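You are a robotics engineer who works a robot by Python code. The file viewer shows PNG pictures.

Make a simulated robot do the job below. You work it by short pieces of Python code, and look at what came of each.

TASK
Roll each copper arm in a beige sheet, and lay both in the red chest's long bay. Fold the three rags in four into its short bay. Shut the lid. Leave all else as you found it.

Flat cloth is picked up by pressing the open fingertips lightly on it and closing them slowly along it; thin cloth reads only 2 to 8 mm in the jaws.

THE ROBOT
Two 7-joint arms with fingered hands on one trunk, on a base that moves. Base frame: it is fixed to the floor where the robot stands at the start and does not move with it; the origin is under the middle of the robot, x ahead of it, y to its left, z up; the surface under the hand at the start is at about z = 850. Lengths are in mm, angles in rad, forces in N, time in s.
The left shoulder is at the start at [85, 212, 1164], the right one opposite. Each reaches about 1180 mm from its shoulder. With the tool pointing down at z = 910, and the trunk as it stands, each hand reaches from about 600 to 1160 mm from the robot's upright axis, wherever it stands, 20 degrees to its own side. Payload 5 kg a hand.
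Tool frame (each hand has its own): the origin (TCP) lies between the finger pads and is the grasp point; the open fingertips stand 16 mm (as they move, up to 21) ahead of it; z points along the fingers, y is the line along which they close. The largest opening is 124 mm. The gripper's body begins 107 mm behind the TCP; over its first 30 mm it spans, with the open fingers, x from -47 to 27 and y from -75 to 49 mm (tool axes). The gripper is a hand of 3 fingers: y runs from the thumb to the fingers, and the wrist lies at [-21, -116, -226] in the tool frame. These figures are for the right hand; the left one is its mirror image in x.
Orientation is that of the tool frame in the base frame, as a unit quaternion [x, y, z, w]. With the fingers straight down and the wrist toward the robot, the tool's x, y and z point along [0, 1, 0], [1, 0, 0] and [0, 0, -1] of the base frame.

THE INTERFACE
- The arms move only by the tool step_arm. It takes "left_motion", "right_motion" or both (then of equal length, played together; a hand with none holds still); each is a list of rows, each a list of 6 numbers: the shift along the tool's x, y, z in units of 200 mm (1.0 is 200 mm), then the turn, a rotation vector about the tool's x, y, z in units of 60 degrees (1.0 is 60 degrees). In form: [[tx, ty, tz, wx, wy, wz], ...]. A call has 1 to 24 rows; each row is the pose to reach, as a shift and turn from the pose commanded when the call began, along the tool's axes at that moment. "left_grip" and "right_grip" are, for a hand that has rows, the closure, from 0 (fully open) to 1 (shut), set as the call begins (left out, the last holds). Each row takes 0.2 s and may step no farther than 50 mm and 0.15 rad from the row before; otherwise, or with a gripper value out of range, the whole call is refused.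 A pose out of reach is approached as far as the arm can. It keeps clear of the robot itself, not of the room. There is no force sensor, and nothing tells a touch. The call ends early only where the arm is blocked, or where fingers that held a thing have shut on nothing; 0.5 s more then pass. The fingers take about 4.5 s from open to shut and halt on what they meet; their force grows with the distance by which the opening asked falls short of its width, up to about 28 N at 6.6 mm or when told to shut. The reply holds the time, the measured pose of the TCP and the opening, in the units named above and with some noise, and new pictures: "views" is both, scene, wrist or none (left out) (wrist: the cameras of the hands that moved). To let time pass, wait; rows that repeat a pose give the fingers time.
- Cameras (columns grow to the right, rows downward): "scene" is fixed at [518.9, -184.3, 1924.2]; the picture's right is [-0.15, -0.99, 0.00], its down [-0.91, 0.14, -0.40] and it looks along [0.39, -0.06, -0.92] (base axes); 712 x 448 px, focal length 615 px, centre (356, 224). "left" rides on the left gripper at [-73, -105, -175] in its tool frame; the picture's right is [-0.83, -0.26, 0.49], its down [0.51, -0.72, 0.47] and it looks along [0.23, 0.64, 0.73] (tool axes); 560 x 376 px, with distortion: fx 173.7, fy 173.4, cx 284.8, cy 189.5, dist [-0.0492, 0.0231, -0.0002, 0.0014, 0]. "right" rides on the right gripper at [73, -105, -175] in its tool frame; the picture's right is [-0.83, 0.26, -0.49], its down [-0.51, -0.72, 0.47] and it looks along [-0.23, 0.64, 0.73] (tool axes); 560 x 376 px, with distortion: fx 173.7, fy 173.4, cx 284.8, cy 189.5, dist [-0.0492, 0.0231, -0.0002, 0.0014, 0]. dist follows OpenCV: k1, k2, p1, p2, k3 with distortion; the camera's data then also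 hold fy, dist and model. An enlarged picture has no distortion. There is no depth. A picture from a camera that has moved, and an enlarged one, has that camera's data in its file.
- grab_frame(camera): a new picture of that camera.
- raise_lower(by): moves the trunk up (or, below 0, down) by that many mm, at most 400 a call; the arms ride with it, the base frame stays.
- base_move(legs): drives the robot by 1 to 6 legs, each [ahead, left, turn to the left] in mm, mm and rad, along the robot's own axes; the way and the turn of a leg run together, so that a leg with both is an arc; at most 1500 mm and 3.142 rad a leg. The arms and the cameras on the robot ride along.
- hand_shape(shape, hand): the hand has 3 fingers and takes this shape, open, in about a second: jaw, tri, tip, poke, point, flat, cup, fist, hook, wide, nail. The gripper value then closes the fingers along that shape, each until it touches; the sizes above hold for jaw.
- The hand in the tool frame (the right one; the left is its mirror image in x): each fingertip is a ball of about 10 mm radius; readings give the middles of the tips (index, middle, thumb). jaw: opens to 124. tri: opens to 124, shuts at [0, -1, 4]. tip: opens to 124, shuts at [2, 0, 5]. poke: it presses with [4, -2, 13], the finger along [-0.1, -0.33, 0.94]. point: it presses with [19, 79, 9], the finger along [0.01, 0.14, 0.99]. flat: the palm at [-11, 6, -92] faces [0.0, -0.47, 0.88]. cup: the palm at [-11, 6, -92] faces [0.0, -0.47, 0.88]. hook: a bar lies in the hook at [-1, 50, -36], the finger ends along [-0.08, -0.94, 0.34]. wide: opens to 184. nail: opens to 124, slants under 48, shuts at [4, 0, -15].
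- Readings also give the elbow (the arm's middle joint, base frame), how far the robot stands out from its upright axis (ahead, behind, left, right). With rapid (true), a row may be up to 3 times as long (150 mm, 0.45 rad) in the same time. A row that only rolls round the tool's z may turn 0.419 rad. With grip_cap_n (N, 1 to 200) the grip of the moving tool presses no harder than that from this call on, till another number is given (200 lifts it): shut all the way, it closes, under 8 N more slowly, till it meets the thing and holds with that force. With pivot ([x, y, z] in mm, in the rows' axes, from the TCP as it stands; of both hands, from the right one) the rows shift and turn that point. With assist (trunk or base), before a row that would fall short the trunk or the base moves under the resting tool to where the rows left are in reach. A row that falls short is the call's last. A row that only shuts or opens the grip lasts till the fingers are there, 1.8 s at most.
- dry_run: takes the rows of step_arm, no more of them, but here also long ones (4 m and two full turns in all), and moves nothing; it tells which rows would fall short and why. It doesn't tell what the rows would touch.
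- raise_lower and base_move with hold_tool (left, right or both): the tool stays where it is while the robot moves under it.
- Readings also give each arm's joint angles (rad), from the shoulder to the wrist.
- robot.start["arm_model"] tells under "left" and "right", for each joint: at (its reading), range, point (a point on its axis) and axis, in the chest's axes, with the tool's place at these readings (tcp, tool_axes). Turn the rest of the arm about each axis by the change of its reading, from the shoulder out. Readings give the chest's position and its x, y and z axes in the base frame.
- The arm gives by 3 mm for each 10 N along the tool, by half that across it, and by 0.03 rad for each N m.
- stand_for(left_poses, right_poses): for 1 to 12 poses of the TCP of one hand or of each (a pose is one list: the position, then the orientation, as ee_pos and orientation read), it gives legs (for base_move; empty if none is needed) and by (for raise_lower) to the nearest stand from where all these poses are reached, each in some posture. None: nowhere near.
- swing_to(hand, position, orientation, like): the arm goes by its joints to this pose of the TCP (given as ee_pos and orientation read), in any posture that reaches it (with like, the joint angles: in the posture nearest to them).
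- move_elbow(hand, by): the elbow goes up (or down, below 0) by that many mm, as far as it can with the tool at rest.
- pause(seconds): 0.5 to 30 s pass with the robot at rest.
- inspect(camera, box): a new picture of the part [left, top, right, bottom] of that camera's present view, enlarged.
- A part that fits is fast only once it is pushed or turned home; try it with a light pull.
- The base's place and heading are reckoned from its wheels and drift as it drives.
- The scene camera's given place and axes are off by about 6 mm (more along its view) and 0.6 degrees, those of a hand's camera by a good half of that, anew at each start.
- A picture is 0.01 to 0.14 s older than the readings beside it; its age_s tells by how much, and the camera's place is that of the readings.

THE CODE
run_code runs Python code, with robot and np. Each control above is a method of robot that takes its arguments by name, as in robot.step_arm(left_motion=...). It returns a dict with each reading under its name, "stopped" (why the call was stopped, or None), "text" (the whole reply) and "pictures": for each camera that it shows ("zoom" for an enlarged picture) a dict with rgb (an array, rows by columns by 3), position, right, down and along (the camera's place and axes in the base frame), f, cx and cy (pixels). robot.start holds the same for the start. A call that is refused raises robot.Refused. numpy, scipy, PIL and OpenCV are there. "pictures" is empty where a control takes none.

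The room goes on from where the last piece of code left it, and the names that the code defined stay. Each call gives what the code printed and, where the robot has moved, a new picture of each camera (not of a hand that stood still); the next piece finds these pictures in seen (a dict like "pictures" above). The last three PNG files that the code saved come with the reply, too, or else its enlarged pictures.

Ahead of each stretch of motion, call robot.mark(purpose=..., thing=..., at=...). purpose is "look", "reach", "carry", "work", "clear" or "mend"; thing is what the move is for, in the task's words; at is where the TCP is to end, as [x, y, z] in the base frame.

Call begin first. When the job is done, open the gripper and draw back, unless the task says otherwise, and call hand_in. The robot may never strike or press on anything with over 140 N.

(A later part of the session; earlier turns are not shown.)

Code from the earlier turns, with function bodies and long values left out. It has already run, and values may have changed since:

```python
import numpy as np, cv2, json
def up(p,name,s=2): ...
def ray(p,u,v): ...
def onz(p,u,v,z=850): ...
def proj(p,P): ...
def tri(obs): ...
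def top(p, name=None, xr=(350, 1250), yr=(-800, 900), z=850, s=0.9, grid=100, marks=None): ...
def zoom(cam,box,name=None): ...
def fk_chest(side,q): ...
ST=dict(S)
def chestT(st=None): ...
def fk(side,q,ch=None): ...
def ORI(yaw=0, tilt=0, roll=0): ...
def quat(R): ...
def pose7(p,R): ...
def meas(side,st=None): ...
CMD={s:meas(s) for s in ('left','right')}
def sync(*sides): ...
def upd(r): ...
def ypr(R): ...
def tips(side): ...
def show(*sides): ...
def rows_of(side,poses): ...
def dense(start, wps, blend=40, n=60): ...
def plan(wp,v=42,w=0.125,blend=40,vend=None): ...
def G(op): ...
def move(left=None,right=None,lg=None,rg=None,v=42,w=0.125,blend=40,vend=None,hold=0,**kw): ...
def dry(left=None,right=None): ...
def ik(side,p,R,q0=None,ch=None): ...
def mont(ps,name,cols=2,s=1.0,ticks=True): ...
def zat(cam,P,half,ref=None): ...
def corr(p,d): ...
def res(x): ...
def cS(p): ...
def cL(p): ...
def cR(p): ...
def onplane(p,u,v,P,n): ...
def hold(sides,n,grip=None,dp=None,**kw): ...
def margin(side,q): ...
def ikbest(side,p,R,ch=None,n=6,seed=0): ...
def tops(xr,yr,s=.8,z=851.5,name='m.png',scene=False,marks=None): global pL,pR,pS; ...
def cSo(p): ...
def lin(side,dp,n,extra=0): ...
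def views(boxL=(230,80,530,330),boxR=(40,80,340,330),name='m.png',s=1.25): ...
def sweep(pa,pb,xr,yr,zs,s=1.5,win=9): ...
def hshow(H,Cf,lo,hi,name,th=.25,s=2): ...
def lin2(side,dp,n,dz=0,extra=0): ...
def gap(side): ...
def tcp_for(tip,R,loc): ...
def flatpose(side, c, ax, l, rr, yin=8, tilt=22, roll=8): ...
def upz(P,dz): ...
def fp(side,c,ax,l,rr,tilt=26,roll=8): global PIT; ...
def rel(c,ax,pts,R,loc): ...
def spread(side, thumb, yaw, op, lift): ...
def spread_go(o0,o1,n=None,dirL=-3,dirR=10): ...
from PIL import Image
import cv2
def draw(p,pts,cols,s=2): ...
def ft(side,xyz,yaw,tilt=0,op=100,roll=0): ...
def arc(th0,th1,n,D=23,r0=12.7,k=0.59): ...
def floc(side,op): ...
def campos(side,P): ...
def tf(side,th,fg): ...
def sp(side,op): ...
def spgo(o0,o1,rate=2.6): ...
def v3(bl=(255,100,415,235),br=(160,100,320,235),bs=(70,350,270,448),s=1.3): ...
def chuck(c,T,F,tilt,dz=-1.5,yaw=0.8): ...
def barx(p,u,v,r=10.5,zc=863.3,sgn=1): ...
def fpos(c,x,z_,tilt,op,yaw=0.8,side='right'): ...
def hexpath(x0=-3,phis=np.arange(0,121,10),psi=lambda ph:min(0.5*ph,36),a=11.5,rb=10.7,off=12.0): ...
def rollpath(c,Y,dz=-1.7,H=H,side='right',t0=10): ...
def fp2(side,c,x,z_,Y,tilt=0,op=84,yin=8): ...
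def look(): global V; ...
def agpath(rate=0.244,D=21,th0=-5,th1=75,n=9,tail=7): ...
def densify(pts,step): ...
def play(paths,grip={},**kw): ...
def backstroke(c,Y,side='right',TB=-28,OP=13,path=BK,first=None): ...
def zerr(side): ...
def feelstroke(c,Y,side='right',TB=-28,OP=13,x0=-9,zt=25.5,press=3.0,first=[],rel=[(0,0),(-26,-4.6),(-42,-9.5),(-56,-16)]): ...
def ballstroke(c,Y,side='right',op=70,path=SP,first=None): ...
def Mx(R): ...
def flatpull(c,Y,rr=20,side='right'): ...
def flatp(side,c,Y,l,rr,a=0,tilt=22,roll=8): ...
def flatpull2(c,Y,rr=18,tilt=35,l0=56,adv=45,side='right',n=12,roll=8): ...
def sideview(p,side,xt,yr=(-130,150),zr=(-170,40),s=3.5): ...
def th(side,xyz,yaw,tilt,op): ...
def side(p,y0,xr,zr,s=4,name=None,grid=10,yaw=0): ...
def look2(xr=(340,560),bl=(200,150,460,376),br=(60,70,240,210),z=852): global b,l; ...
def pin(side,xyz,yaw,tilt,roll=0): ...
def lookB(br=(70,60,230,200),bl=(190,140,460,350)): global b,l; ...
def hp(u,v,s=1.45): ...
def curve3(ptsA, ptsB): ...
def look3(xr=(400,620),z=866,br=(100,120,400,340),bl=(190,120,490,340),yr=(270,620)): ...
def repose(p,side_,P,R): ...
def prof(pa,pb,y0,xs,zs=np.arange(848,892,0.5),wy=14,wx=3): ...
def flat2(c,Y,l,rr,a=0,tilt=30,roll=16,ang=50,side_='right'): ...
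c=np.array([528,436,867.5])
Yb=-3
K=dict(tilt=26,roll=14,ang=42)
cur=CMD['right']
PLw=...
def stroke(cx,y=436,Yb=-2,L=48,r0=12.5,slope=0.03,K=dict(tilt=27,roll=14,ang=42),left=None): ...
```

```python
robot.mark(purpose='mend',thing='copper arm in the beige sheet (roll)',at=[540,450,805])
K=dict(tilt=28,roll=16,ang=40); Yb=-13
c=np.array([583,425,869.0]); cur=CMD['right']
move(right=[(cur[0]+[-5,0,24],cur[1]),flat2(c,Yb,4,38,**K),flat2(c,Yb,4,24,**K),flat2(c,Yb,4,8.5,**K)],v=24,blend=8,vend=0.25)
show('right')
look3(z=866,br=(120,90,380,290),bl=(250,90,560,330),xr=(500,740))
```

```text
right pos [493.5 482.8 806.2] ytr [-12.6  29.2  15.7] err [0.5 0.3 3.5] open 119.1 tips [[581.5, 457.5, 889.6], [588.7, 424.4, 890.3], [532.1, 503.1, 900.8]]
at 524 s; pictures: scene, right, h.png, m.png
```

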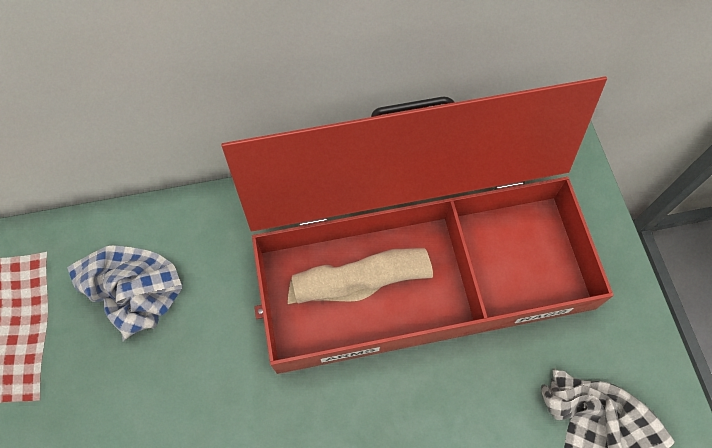

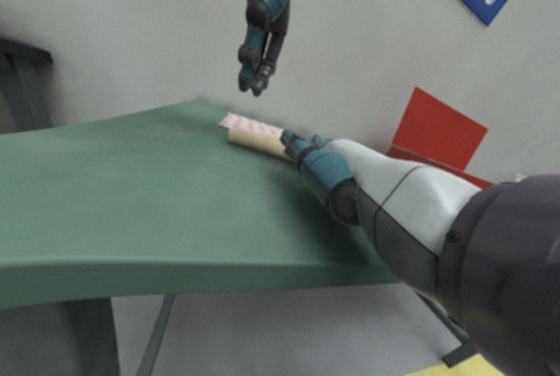

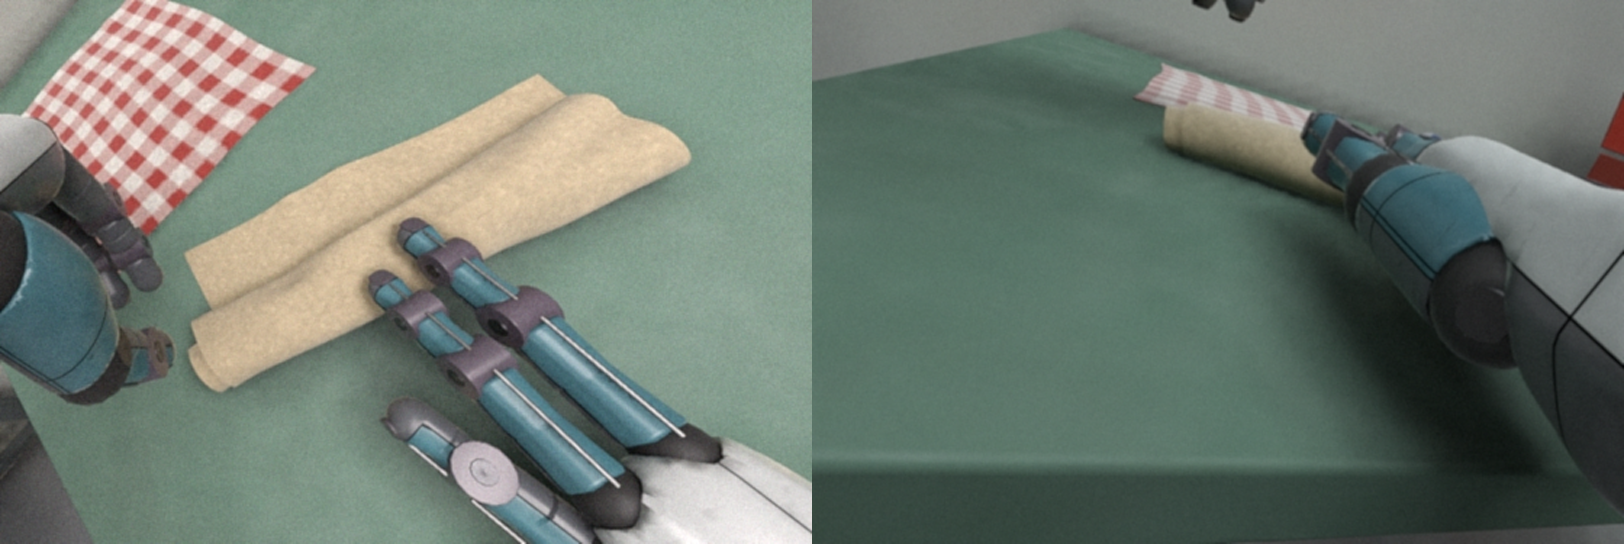

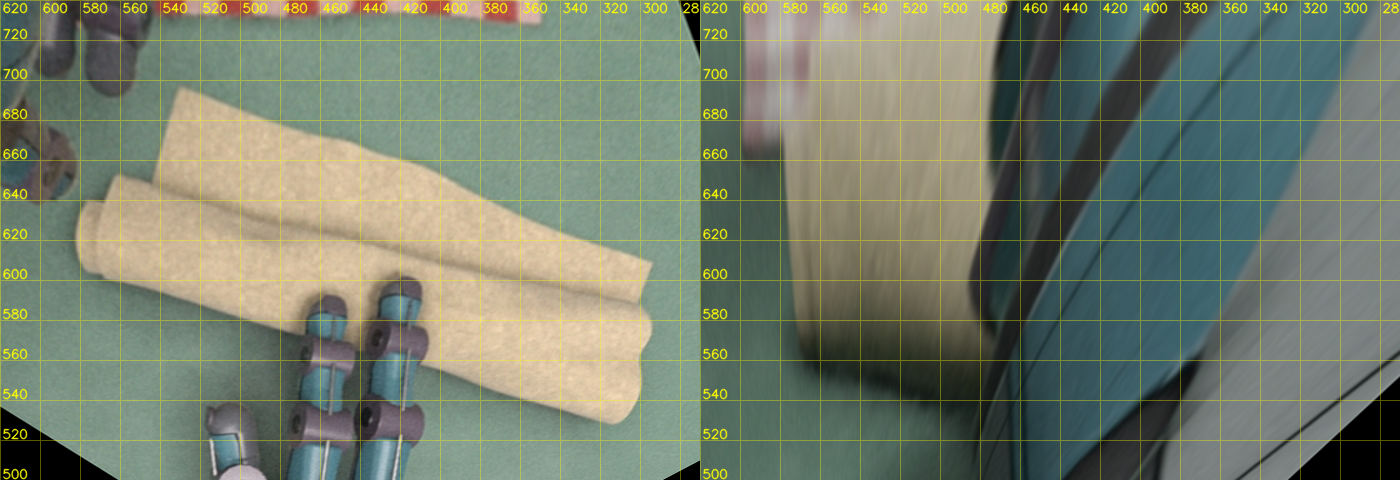

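```python
robot.mark(purpose='work',thing='copper arm in the beige sheet (roll)',at=[560,468,802])
play({'right':[flat2(c,Yb,4+l_,9+0.13*l_,a=max(0.45*l_,l_-4),**K) for l_ in (2,5,9,13.5,18,22.5,27,31,34)]}); show('right')
look3(z=866,br=(120,90,380,290),bl=(250,90,560,330),xr=(500,740))
```

```text
right pos [557.5 470.5 806.1] ytr [-12.6  29.5  15.5] err [ 1.4 -0.   6.2] open 119.1 tips [[645.2, 445.4, 889.9], [652.5, 414.2, 880.5], [595.8, 491.1, 900.7]]
at 527 s; pictures: scene, right, h.png, m.png
```

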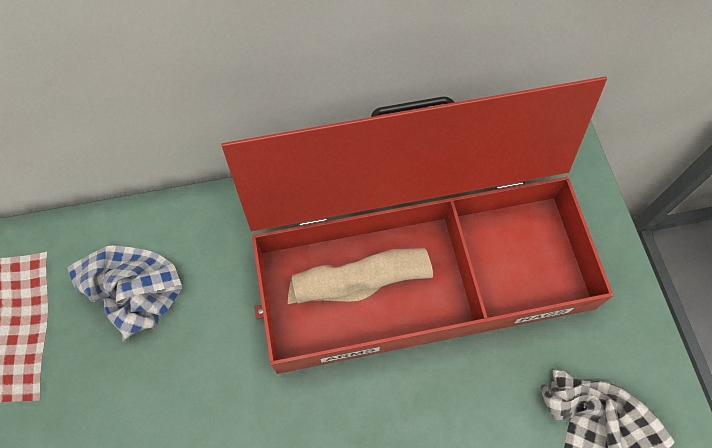

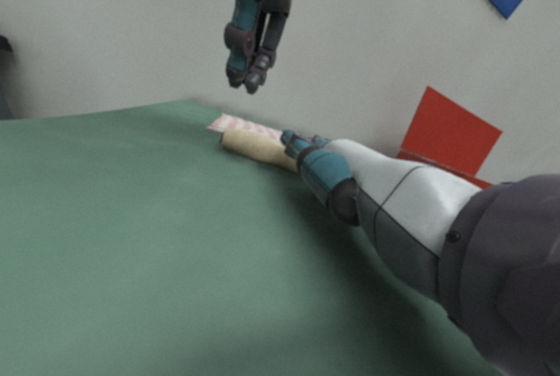

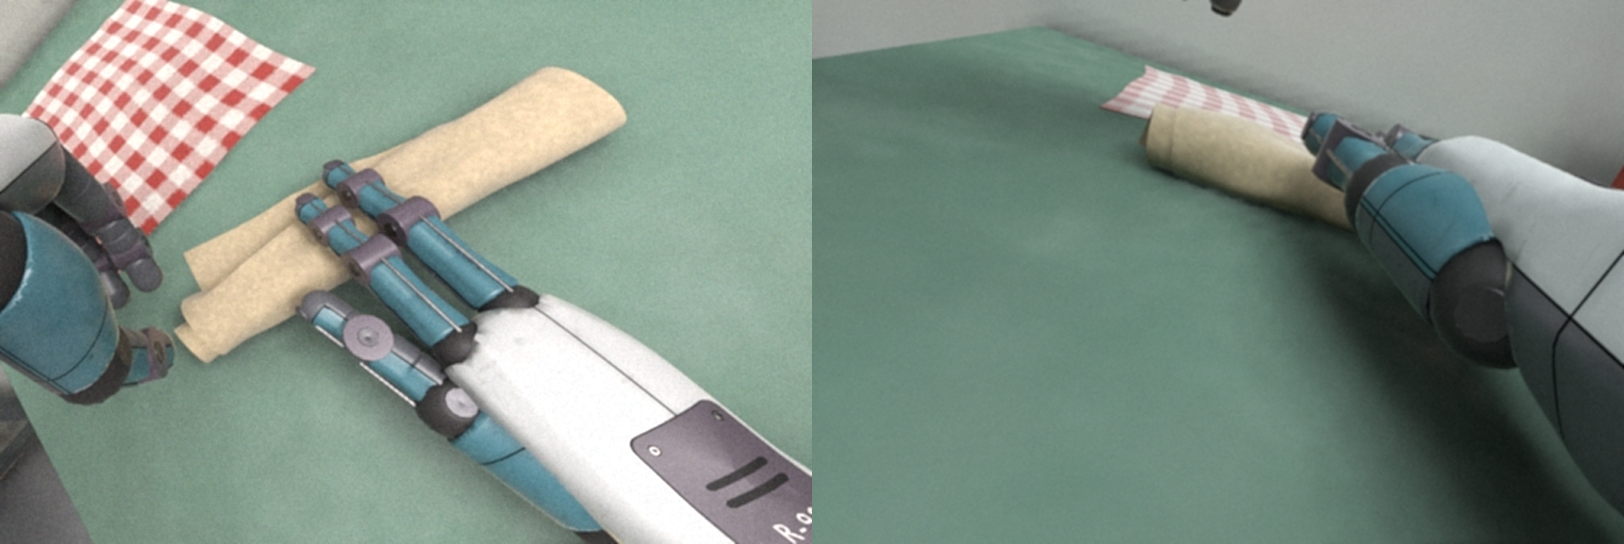

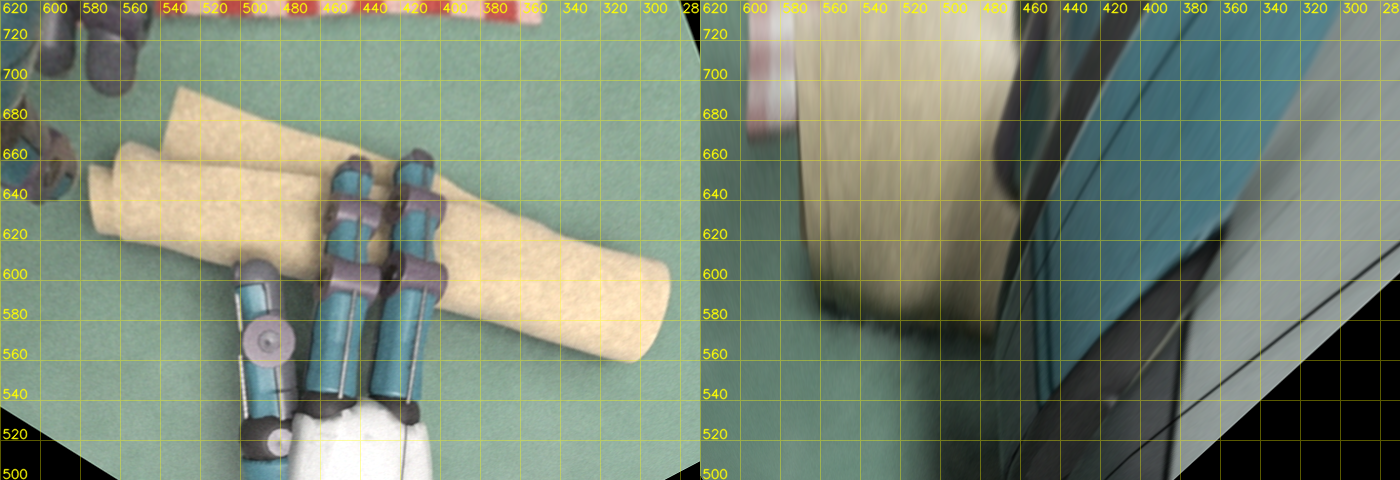

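```python
play({'right':[flat2(c,Yb,4+l_,9+0.14*l_,a=l_-4,**K) for l_ in (36,39.5,44,48.5,53,56,58)]}); show('right')
look3(z=866,br=(120,90,380,290),bl=(250,90,560,330),xr=(520,760))
```

```text
right pos [601.8 462.8 804.7] ytr [-12.6  29.6  15.4] err [-1.6  1.4  6.5] open 119.1 tips [[689.4, 437.8, 888.7], [696.7, 406.9, 880.0], [641.3, 482.3, 900.2]]
at 533 s; pictures: scene, right, h.png, m.png
```

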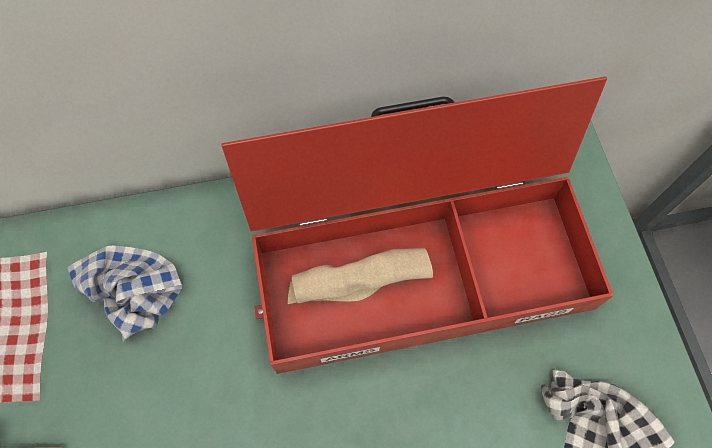

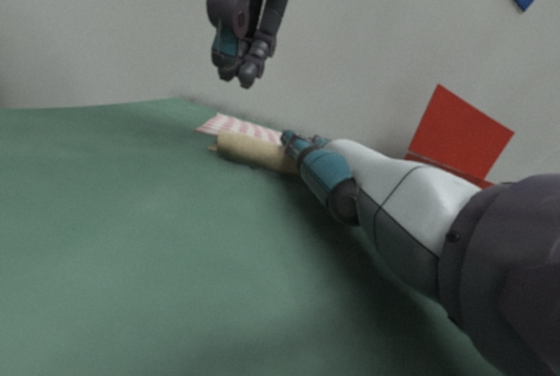

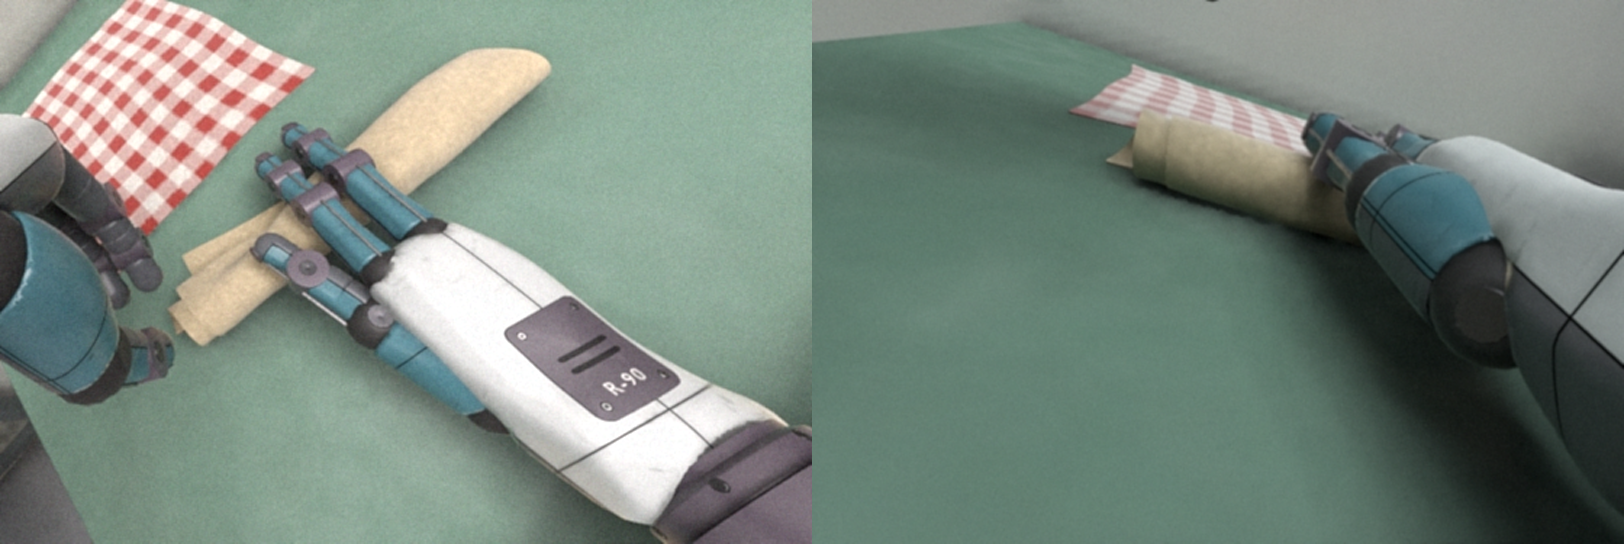

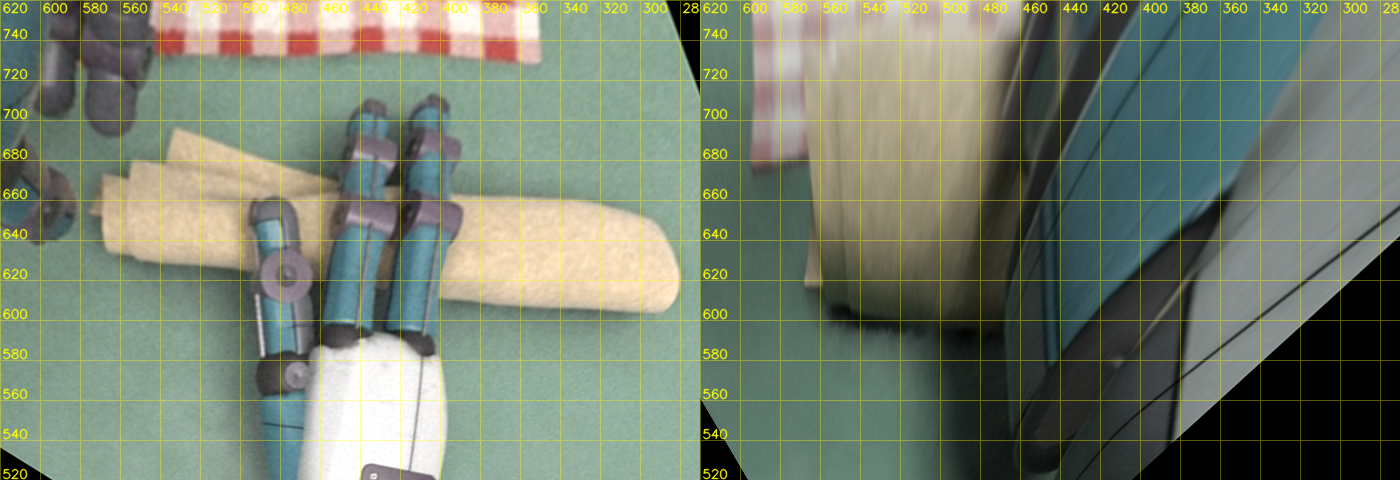

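```python
robot.mark(purpose='reach',thing='second roll',at=[637,433,870])
cur=CMD['right']
move(right=[(cur[0]+[0,0,45],cur[1]),(np.array([630,436,925.]),ORI(-6,6))],left=[(np.array([655,625,965.]),ORI(-26,-2)),(np.array([660,690,985.]),ORI(-36,5))],v=34,blend=25)
r=upd(robot.hand_shape(shape='jaw',hand='right')); print(r['stopped'])
move(right=[(np.array([637,433,905.]),ORI(-6,2))],rg=G(74),v=3,w=0.02)
show()
tops((520,780),(250,640),s=1.9,z=866)
```

```text
None
left pos [661.9 689.1 983.1] ytr [-35.9   5.   -0.2] err [ 1.9 -0.9 -1.9] open 22.4 tips [[674.1, 671.6, 980.5], [688.8, 689.0, 980.0], [643.5, 701.4, 977.3]]
right pos [637.5 434.  905.3] ytr [-6.1  1.9  0.1] err [0.5 1.  0.3] open 73.7 tips [[684.4, 437.4, 900.5], [682.4, 413.8, 900.9], [590.1, 437.7, 900.9]]
at 538 s; pictures: scene, right, left, m.png
```

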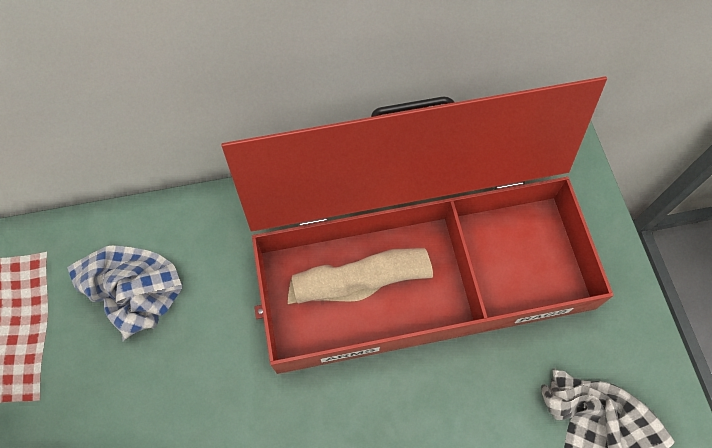

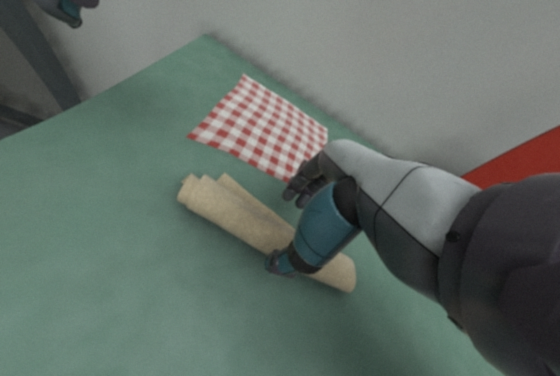

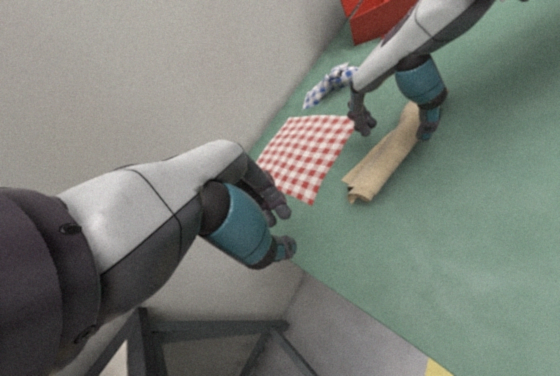

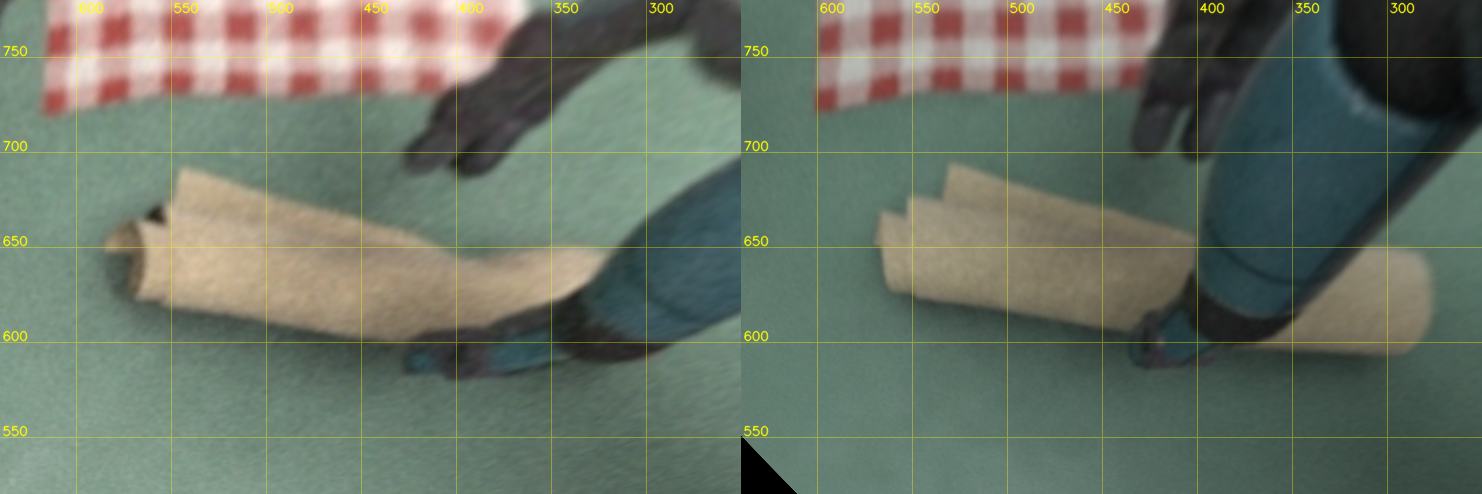

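```python
a=cL(zoom('left',(325,150,405,220))); b_=cR(zoom('right',(165,160,365,300)))
mont([a,b_],'h.png',s=1.45)
```

```text
at 538 s; pictures: h.png
```

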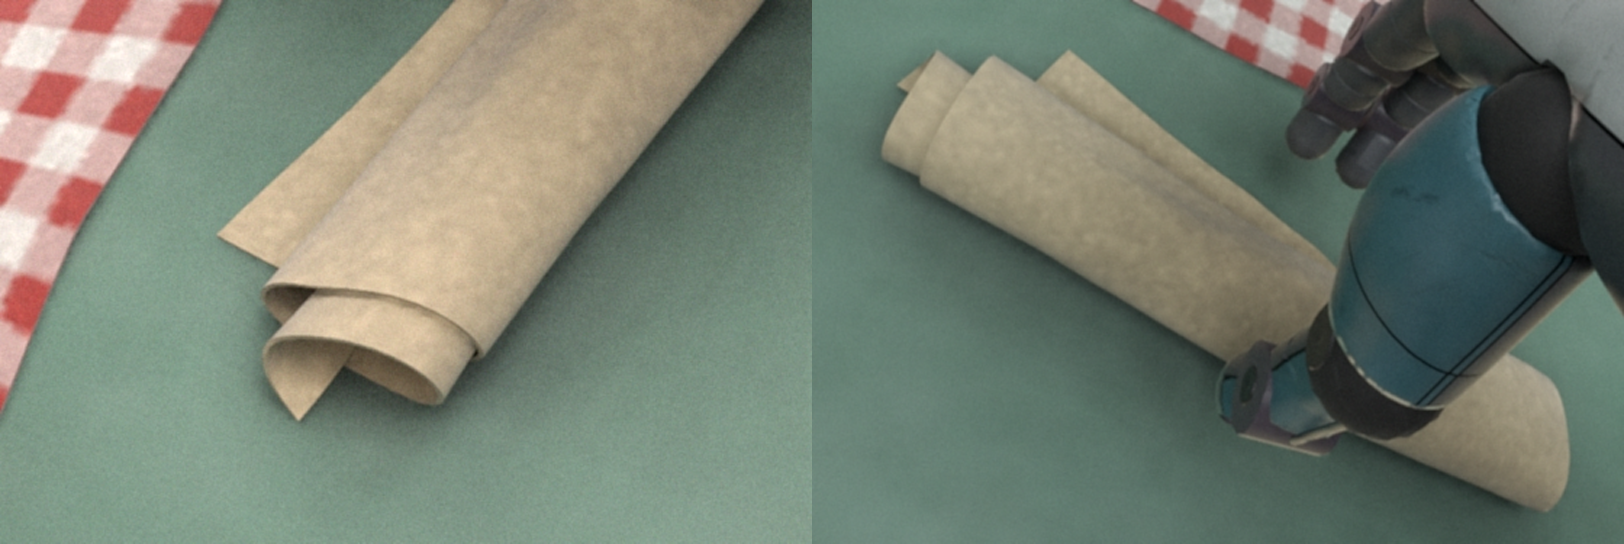

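```python
Rg=ORI(-7,1.5); Pg=(np.array([625,433,869.3]),Rg)
move(right=[(np.array([626,433,890.]),Rg),Pg],v=12,blend=8); show('right')
play({'right':[Pg]*12},{'right':1.0}); show('right')
robot.mark(purpose='carry',thing='second roll',at=[815,-232,880])
move(right=[upz(Pg,30)],v=7); show('right')
a=cL(zoom('left',(320,50,480,220))); b_=cR(zoom('right',(140,140,420,340)))
mont([a,b_],'h.png',s=1.45)
```

```text
right pos [625.3 434.1 870.6] ytr [-7.   1.7  0.1] err [0.3 1.1 1.3] open 74.0 tips [[672.3, 436.8, 865.7], [669.8, 413.2, 866.1], [577.9, 438.5, 866.3]]
right pos [625.9 433.4 871.7] ytr [-7.1  1.8  0.2] err [0.9 0.4 2.4] open 22.7 tips [[647.3, 439.6, 866.2], [645.1, 415.0, 867.3], [598.7, 436.1, 866.8]]
right pos [625.5 434.1 899.2] ytr [-7.   1.7  0.2] err [ 0.5  1.1 -0.1] open 19.2 tips [[644.6, 439.6, 894.1], [643.2, 416.2, 894.0], [598.3, 436.7, 893.6]]
at 546 s; pictures: scene, right, h.png
```

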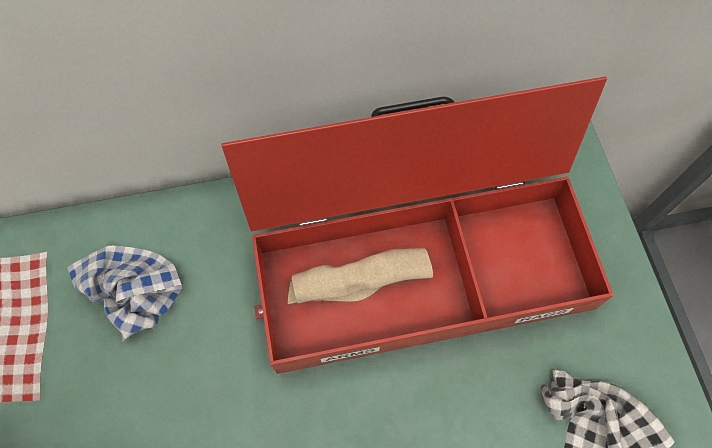

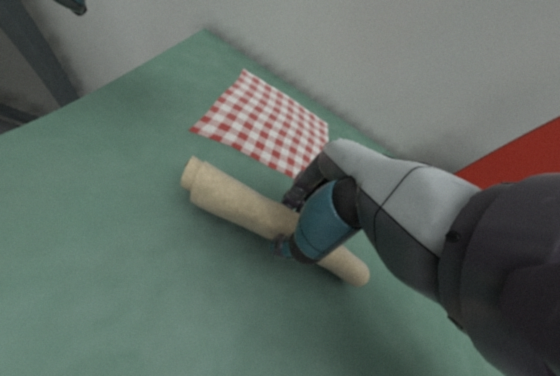

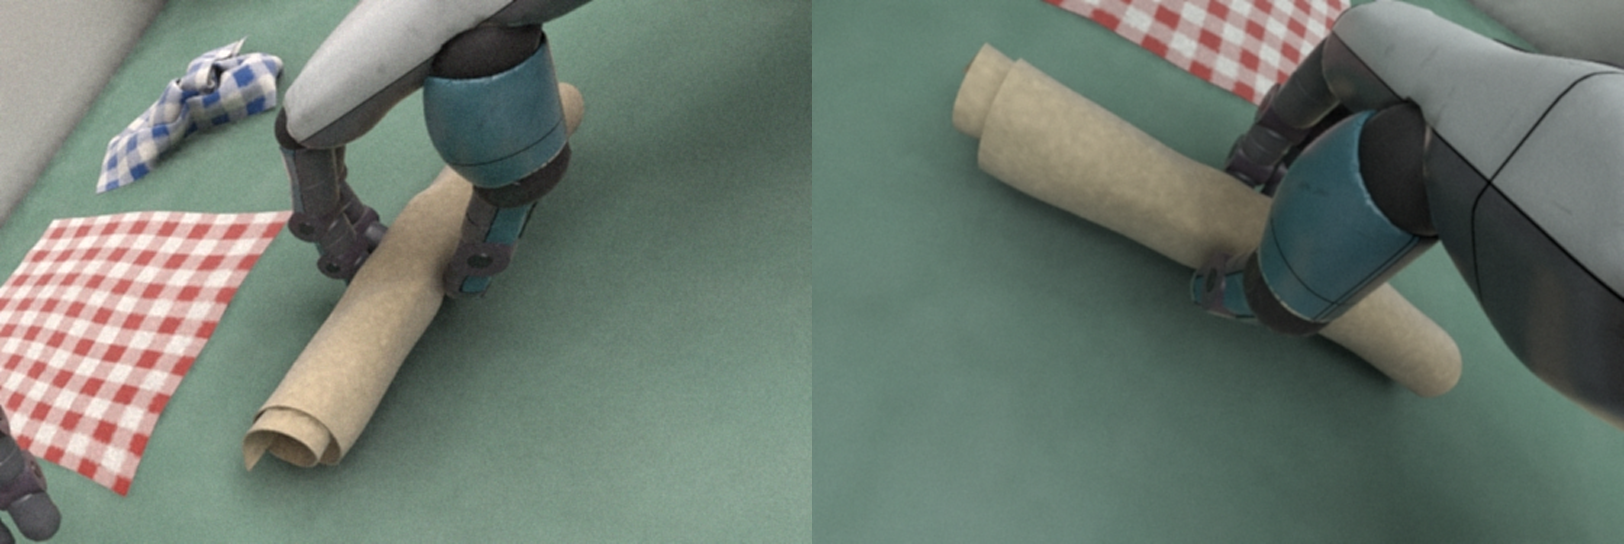

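```python
l,b=a,b_
print('left end top',tri([hp(275,428),hp(968,75)]))
print('right end',tri([hp(578,100),hp(1458,372)]))
mont([side(l,0,(0,1),(0,1)) if False else top(l,None,xr=(540,720),yr=(240,620),z=880,s=2,grid=20),top(b,None,xr=(540,720),yr=(240,620),z=880,s=2,grid=20)],'m.png')
def sideY(p,x0,yr,zr,s=2,yaw=0,y0=0):
    W=int((yr[1]-yr[0])*s);H=int((zr[1]-zr[0])*s)
    yy=yr[1]-(np.arange(W)+.5)/s; zz=zr[1]-(np.arange(H)+.5)/s
    Y_,Z=np.meshgrid(yy,zz)
    uv=proj(p,np.stack([x0-(Y_-y0)*np.tan(np.radians(yaw)),Y_,Z],-1)).astype(np.float32)
    im=cv2.remap(np.ascontiguousarray(p['rgb']),uv[...,0],uv[...,1],cv2.INTER_CUBIC); ov=im.copy()
    for y in range(int(np.ceil(yr[0]/20))*20,int(yr[1])+1,20): c_=int((yr[1]-y)*s); cv2.line(ov,(c_,0),(c_,H),(255,255,0),1)
    for z in range(int(np.ceil(zr[0]/20))*20,int(zr[1])+1,20): r=int((zr[1]-z)*s); cv2.line(ov,(0,r),(W,r),(255,255,0),1)
    im=cv2.addWeighted(ov,.25,im,.75,0)
    for y in range(int(np.ceil(yr[0]/40))*40,int(yr[1])+1,40): cv2.putText(im,str(y),(int((yr[1]-y)*s)+2,12),0,.4,(255,255,0),1)
    for z in range(int(np.ceil(zr[0]/20))*20,int(zr[1])+1,20): cv2.putText(im,str(z),(2,int((zr[1]-z)*s)-2),0,.4,(255,255,0),1)
    return im
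mont([sideY(p_,622,(240,620),(800,980),s=2,yaw=-7,y0=433) for p_ in (l,b)],'s.png')
```

```text
left end top (array([636.689, 562.693, 902.876]), [0.2, 0.2])
right end (array([587.474, 312.858, 902.393]), [9.5, 9.5])
at 546 s; pictures: m.png, s.png
```

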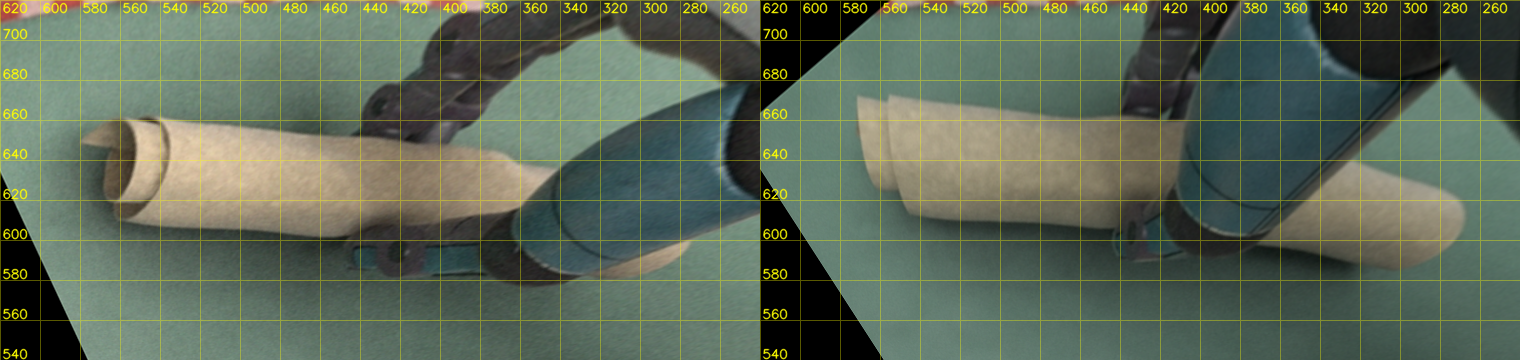

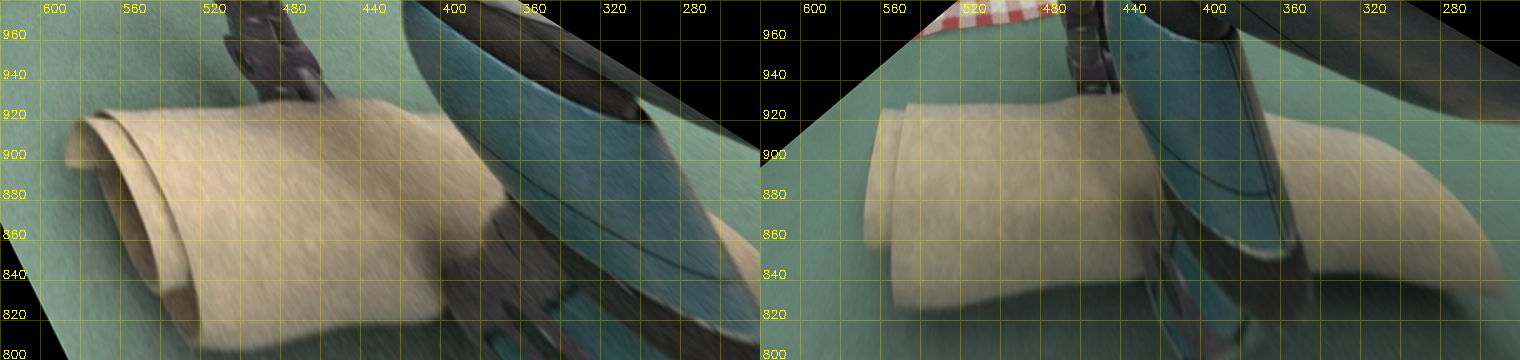

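```python
move(right=[(np.array([627,425,935.]),ORI(-6,1)),(np.array([640,370,965.]),ORI(-4,-2))],v=16,blend=20,vend=0.5); show('right')
l=cL(zoom('left',(320,0,500,180))); b=cR(zoom('right',(140,140,420,340)))
mont([l,b],'h.png',s=1.45)
pS=robot.grab_frame(camera='scene')['pictures']['scene']
top(cSo(zoom('scene',(240,170,500,390))),'m.png',xr=(700,1000),yr=(-460,-20),z=870,s=2,grid=20);
```

```text
right pos [640.5 370.1 965.2] ytr [-4.1 -1.9  0.2] err [0.5 0.1 0.2] open 16.7 tips [[658.9, 375.6, 958.3], [658.2, 353.4, 958.7], [615.0, 371.7, 962.2]]
at 551 s; pictures: scene, right, h.png, m.png
```

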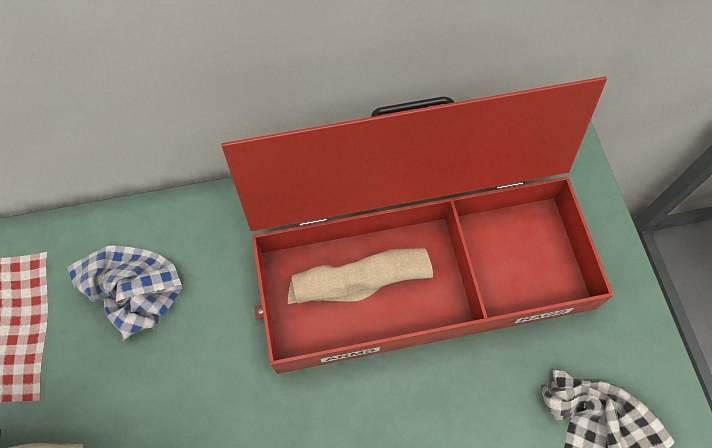

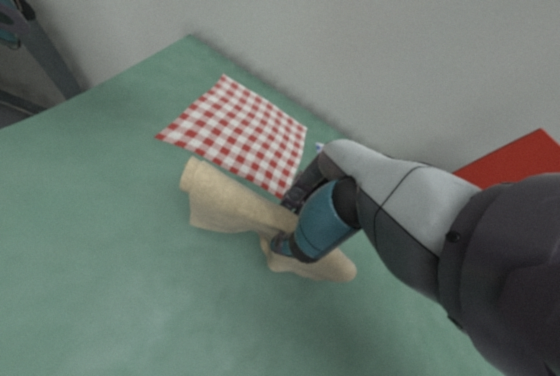

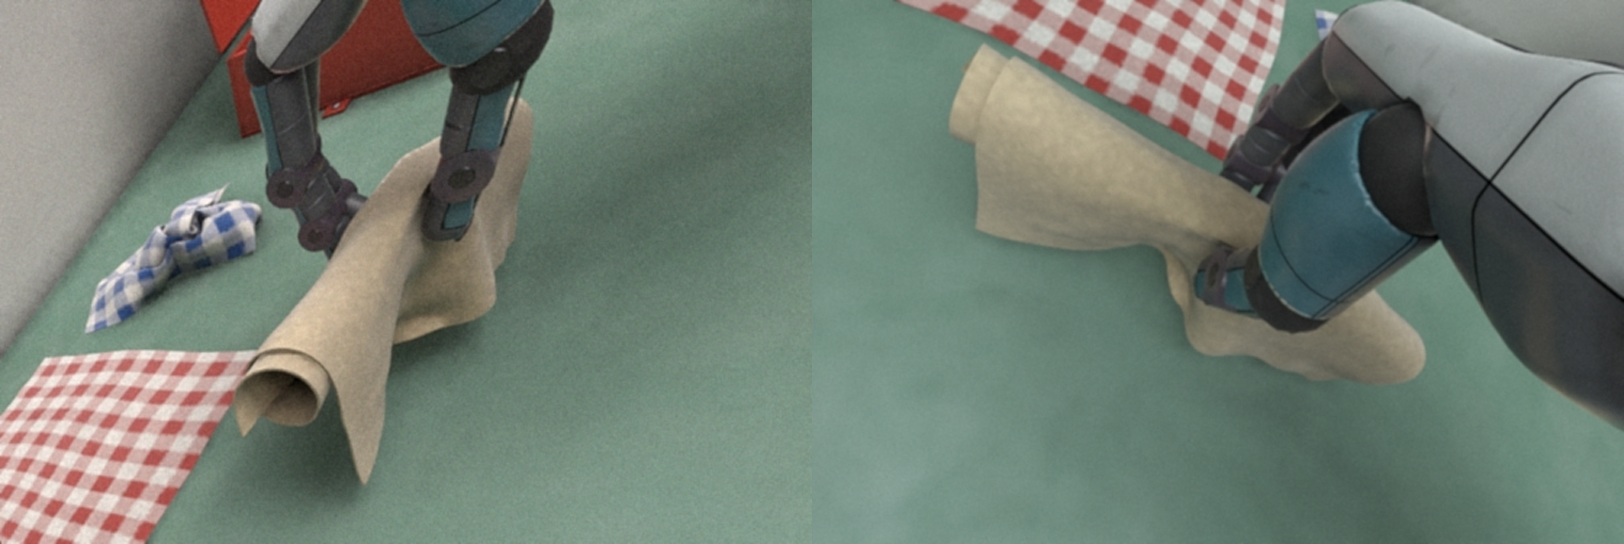

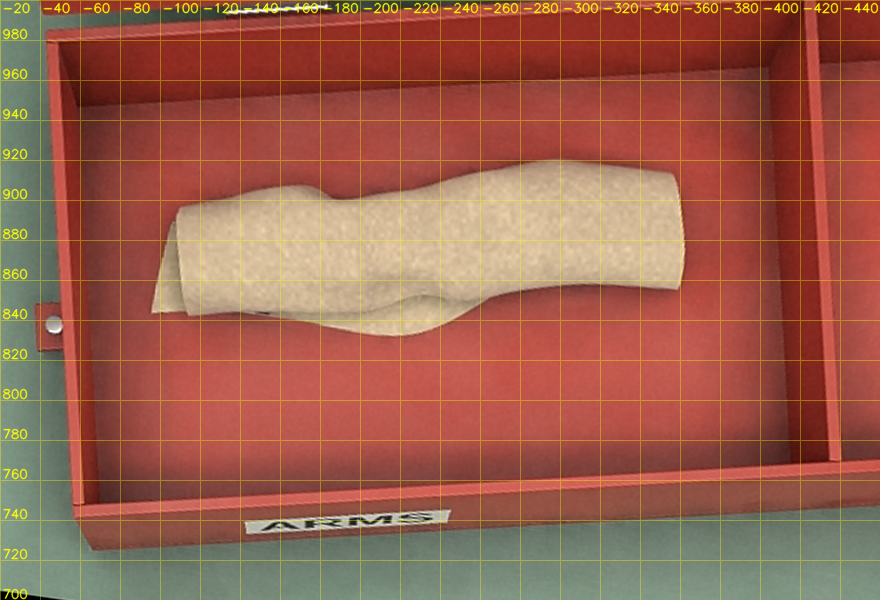

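```python
pL=robot.grab_frame(camera='left')['pictures']['left']
a=zoom('left',(345,80,455,170))
mont([cv2.resize(pL['rgb'],None,fx=1.45,fy=1.45,interpolation=cv2.INTER_CUBIC),cv2.resize(a['rgb'],None,fx=1.45,fy=1.45,interpolation=cv2.INTER_CUBIC)],'h.png')
a2=zoom('left',(368,118,412,150)); im=a2['rgb'].astype(float); Image.fromarray(np.clip(255*(im/255)**0.6,0,255).astype(np.uint8)).resize((1120,752)).save('s.png')
print(ST['text'])
```

```text
time_s: 549.9
left_ee_pos: [662.1, 689.2, 983.0]
left_orientation: [0.887, 0.461, 0.012, 0.028]
left_opening: 22.4
left_shape: jaw
left_fingertips: [[-7.3, 19.8, 3.8], [15.4, 21.8, 4.4], [-0.5, -22.4, 4.5]]
left_joint angles: [2.026, 1.168, -1.885, 1.574, 1.838, -0.649, -0.349]
left_elbow: [158.8, 915.9, 1305.0]
right_ee_pos: [640.5, 370.1, 965.2]
right_orientation: [0.727, 0.686, -0.019, -0.023]
right_opening: 16.7
right_shape: jaw
right_fingertips: [[6.5, 18.4, 5.8], [-15.7, 19.0, 5.3], [0.1, -25.3, 4.5]]
right_joint angles: [1.421, 0.271, -1.112, 1.67, 0.517, -1.665, 1.141]
right_elbow: [353.1, -31.0, 1077.0]
right joints allow a turn about the tool's z of: [1.92, -3.84]
trunk travel left (down, up): [-487.0, 76.0]
robot x, y, heading: [-112.5, 280.9, -0.005]
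stands out: [850.0, 260.0, 720.0, 390.0]
chest position: [-79.3, 278.5, 1305.3]
chest axes: [[0.9305, -0.0017, -0.3662], [0.0018, 1.0, 0.0], [0.3662, -0.0006, 0.9306]]
at 553 s; pictures: h.png, s.png
```

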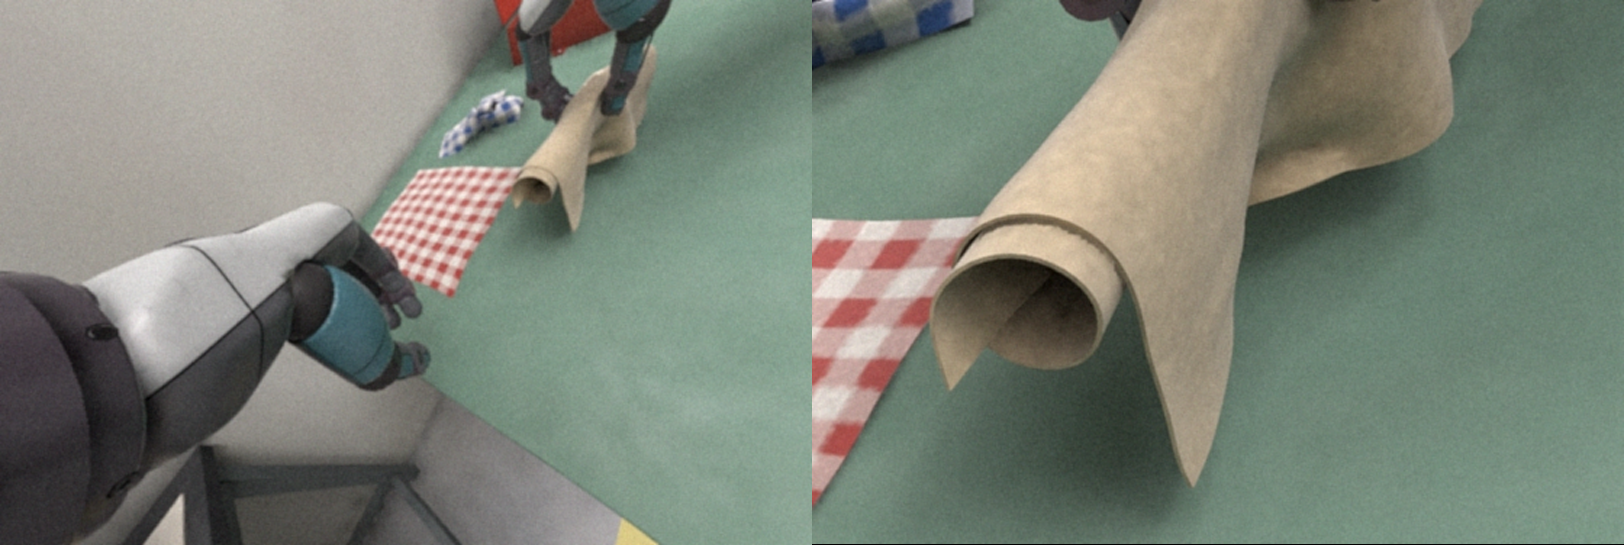

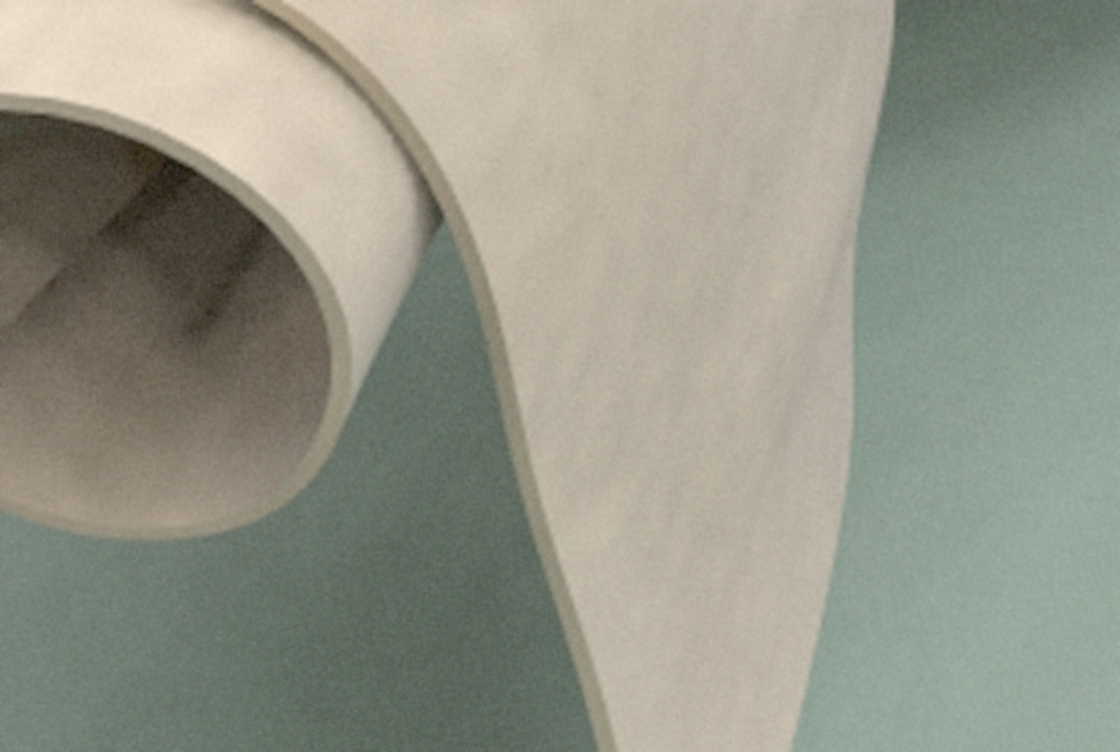

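```python
W=[(np.array([680,200,1015.]),ORI(0,-3)),(np.array([800,-130,1020.]),ORI(3.3,-3)),(np.array([832,-229,975.]),ORI(3.3,-3))]
r=robot.dry_run(right_motion=rows_of('right',W+[(np.array([800,-231,881.]),ORI(3.3,-4))])); print(r['text'])
if 'every row' in r['text']:
    move(right=W,v=36,blend=60); show('right')
    b=cR(zoom('right',(100,110,440,350))); s_=cSo(zoom('scene',(230,170,500,400)))
    mont([s_,b],'h.png',s=1.45)
```

```text
every row is in reach
right fingertips at the last pose, as now bent (base frame): [[818.0, -222.0, 873.0], [820.0, -245.0, 874.0], [775.0, -232.0, 879.0]]
right pos [ 832.1 -228.3  975.8] ytr [ 3.4 -2.9  0.1] err [0.1 0.7 0.8] open 16.5 tips [[849.5, -220.5, 968.6], [851.7, -242.6, 969.0], [806.6, -230.1, 973.2]]
at 558 s; pictures: scene, right
```

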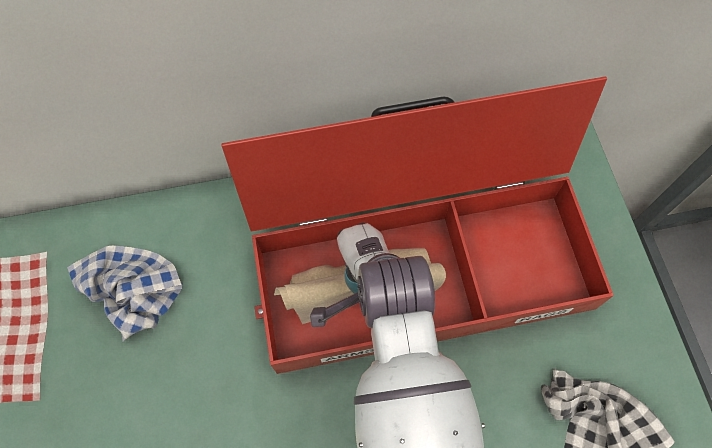

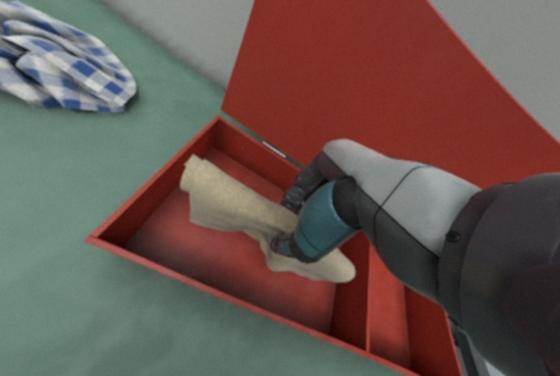

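```python
pS=cSo(seen['scene']); print(onz(pS,275,291,968),onz(pS,445,272,962))
Rb=ORI(3.3,-4)
move(right=[(np.array([838,-229,935.]),ORI(3.3,-3)),(np.array([834,-229,917.]),Rb),(np.array([812,-230,895.]),Rb),(np.array([801,-231,882.]),Rb)],v=13,blend=8,vend=0.25); show('right')
b=cR(zoom('right',(100,110,440,350))); s_=cSo(zoom('scene',(230,170,500,400)))
mont([s_,b],'h.png',s=1.45)
```

```text
[838.085 -85.618 968.   ] [ 832.787 -365.853  962.   ]
right pos [ 801.1 -229.7  887.3] ytr [ 3.4 -3.7 -0. ] err [0.1 1.3 5.3] open 17.0 tips [[818.4, -221.9, 879.9], [820.6, -244.0, 880.3], [775.1, -232.1, 886.0]]
at 561 s; pictures: scene, right
```

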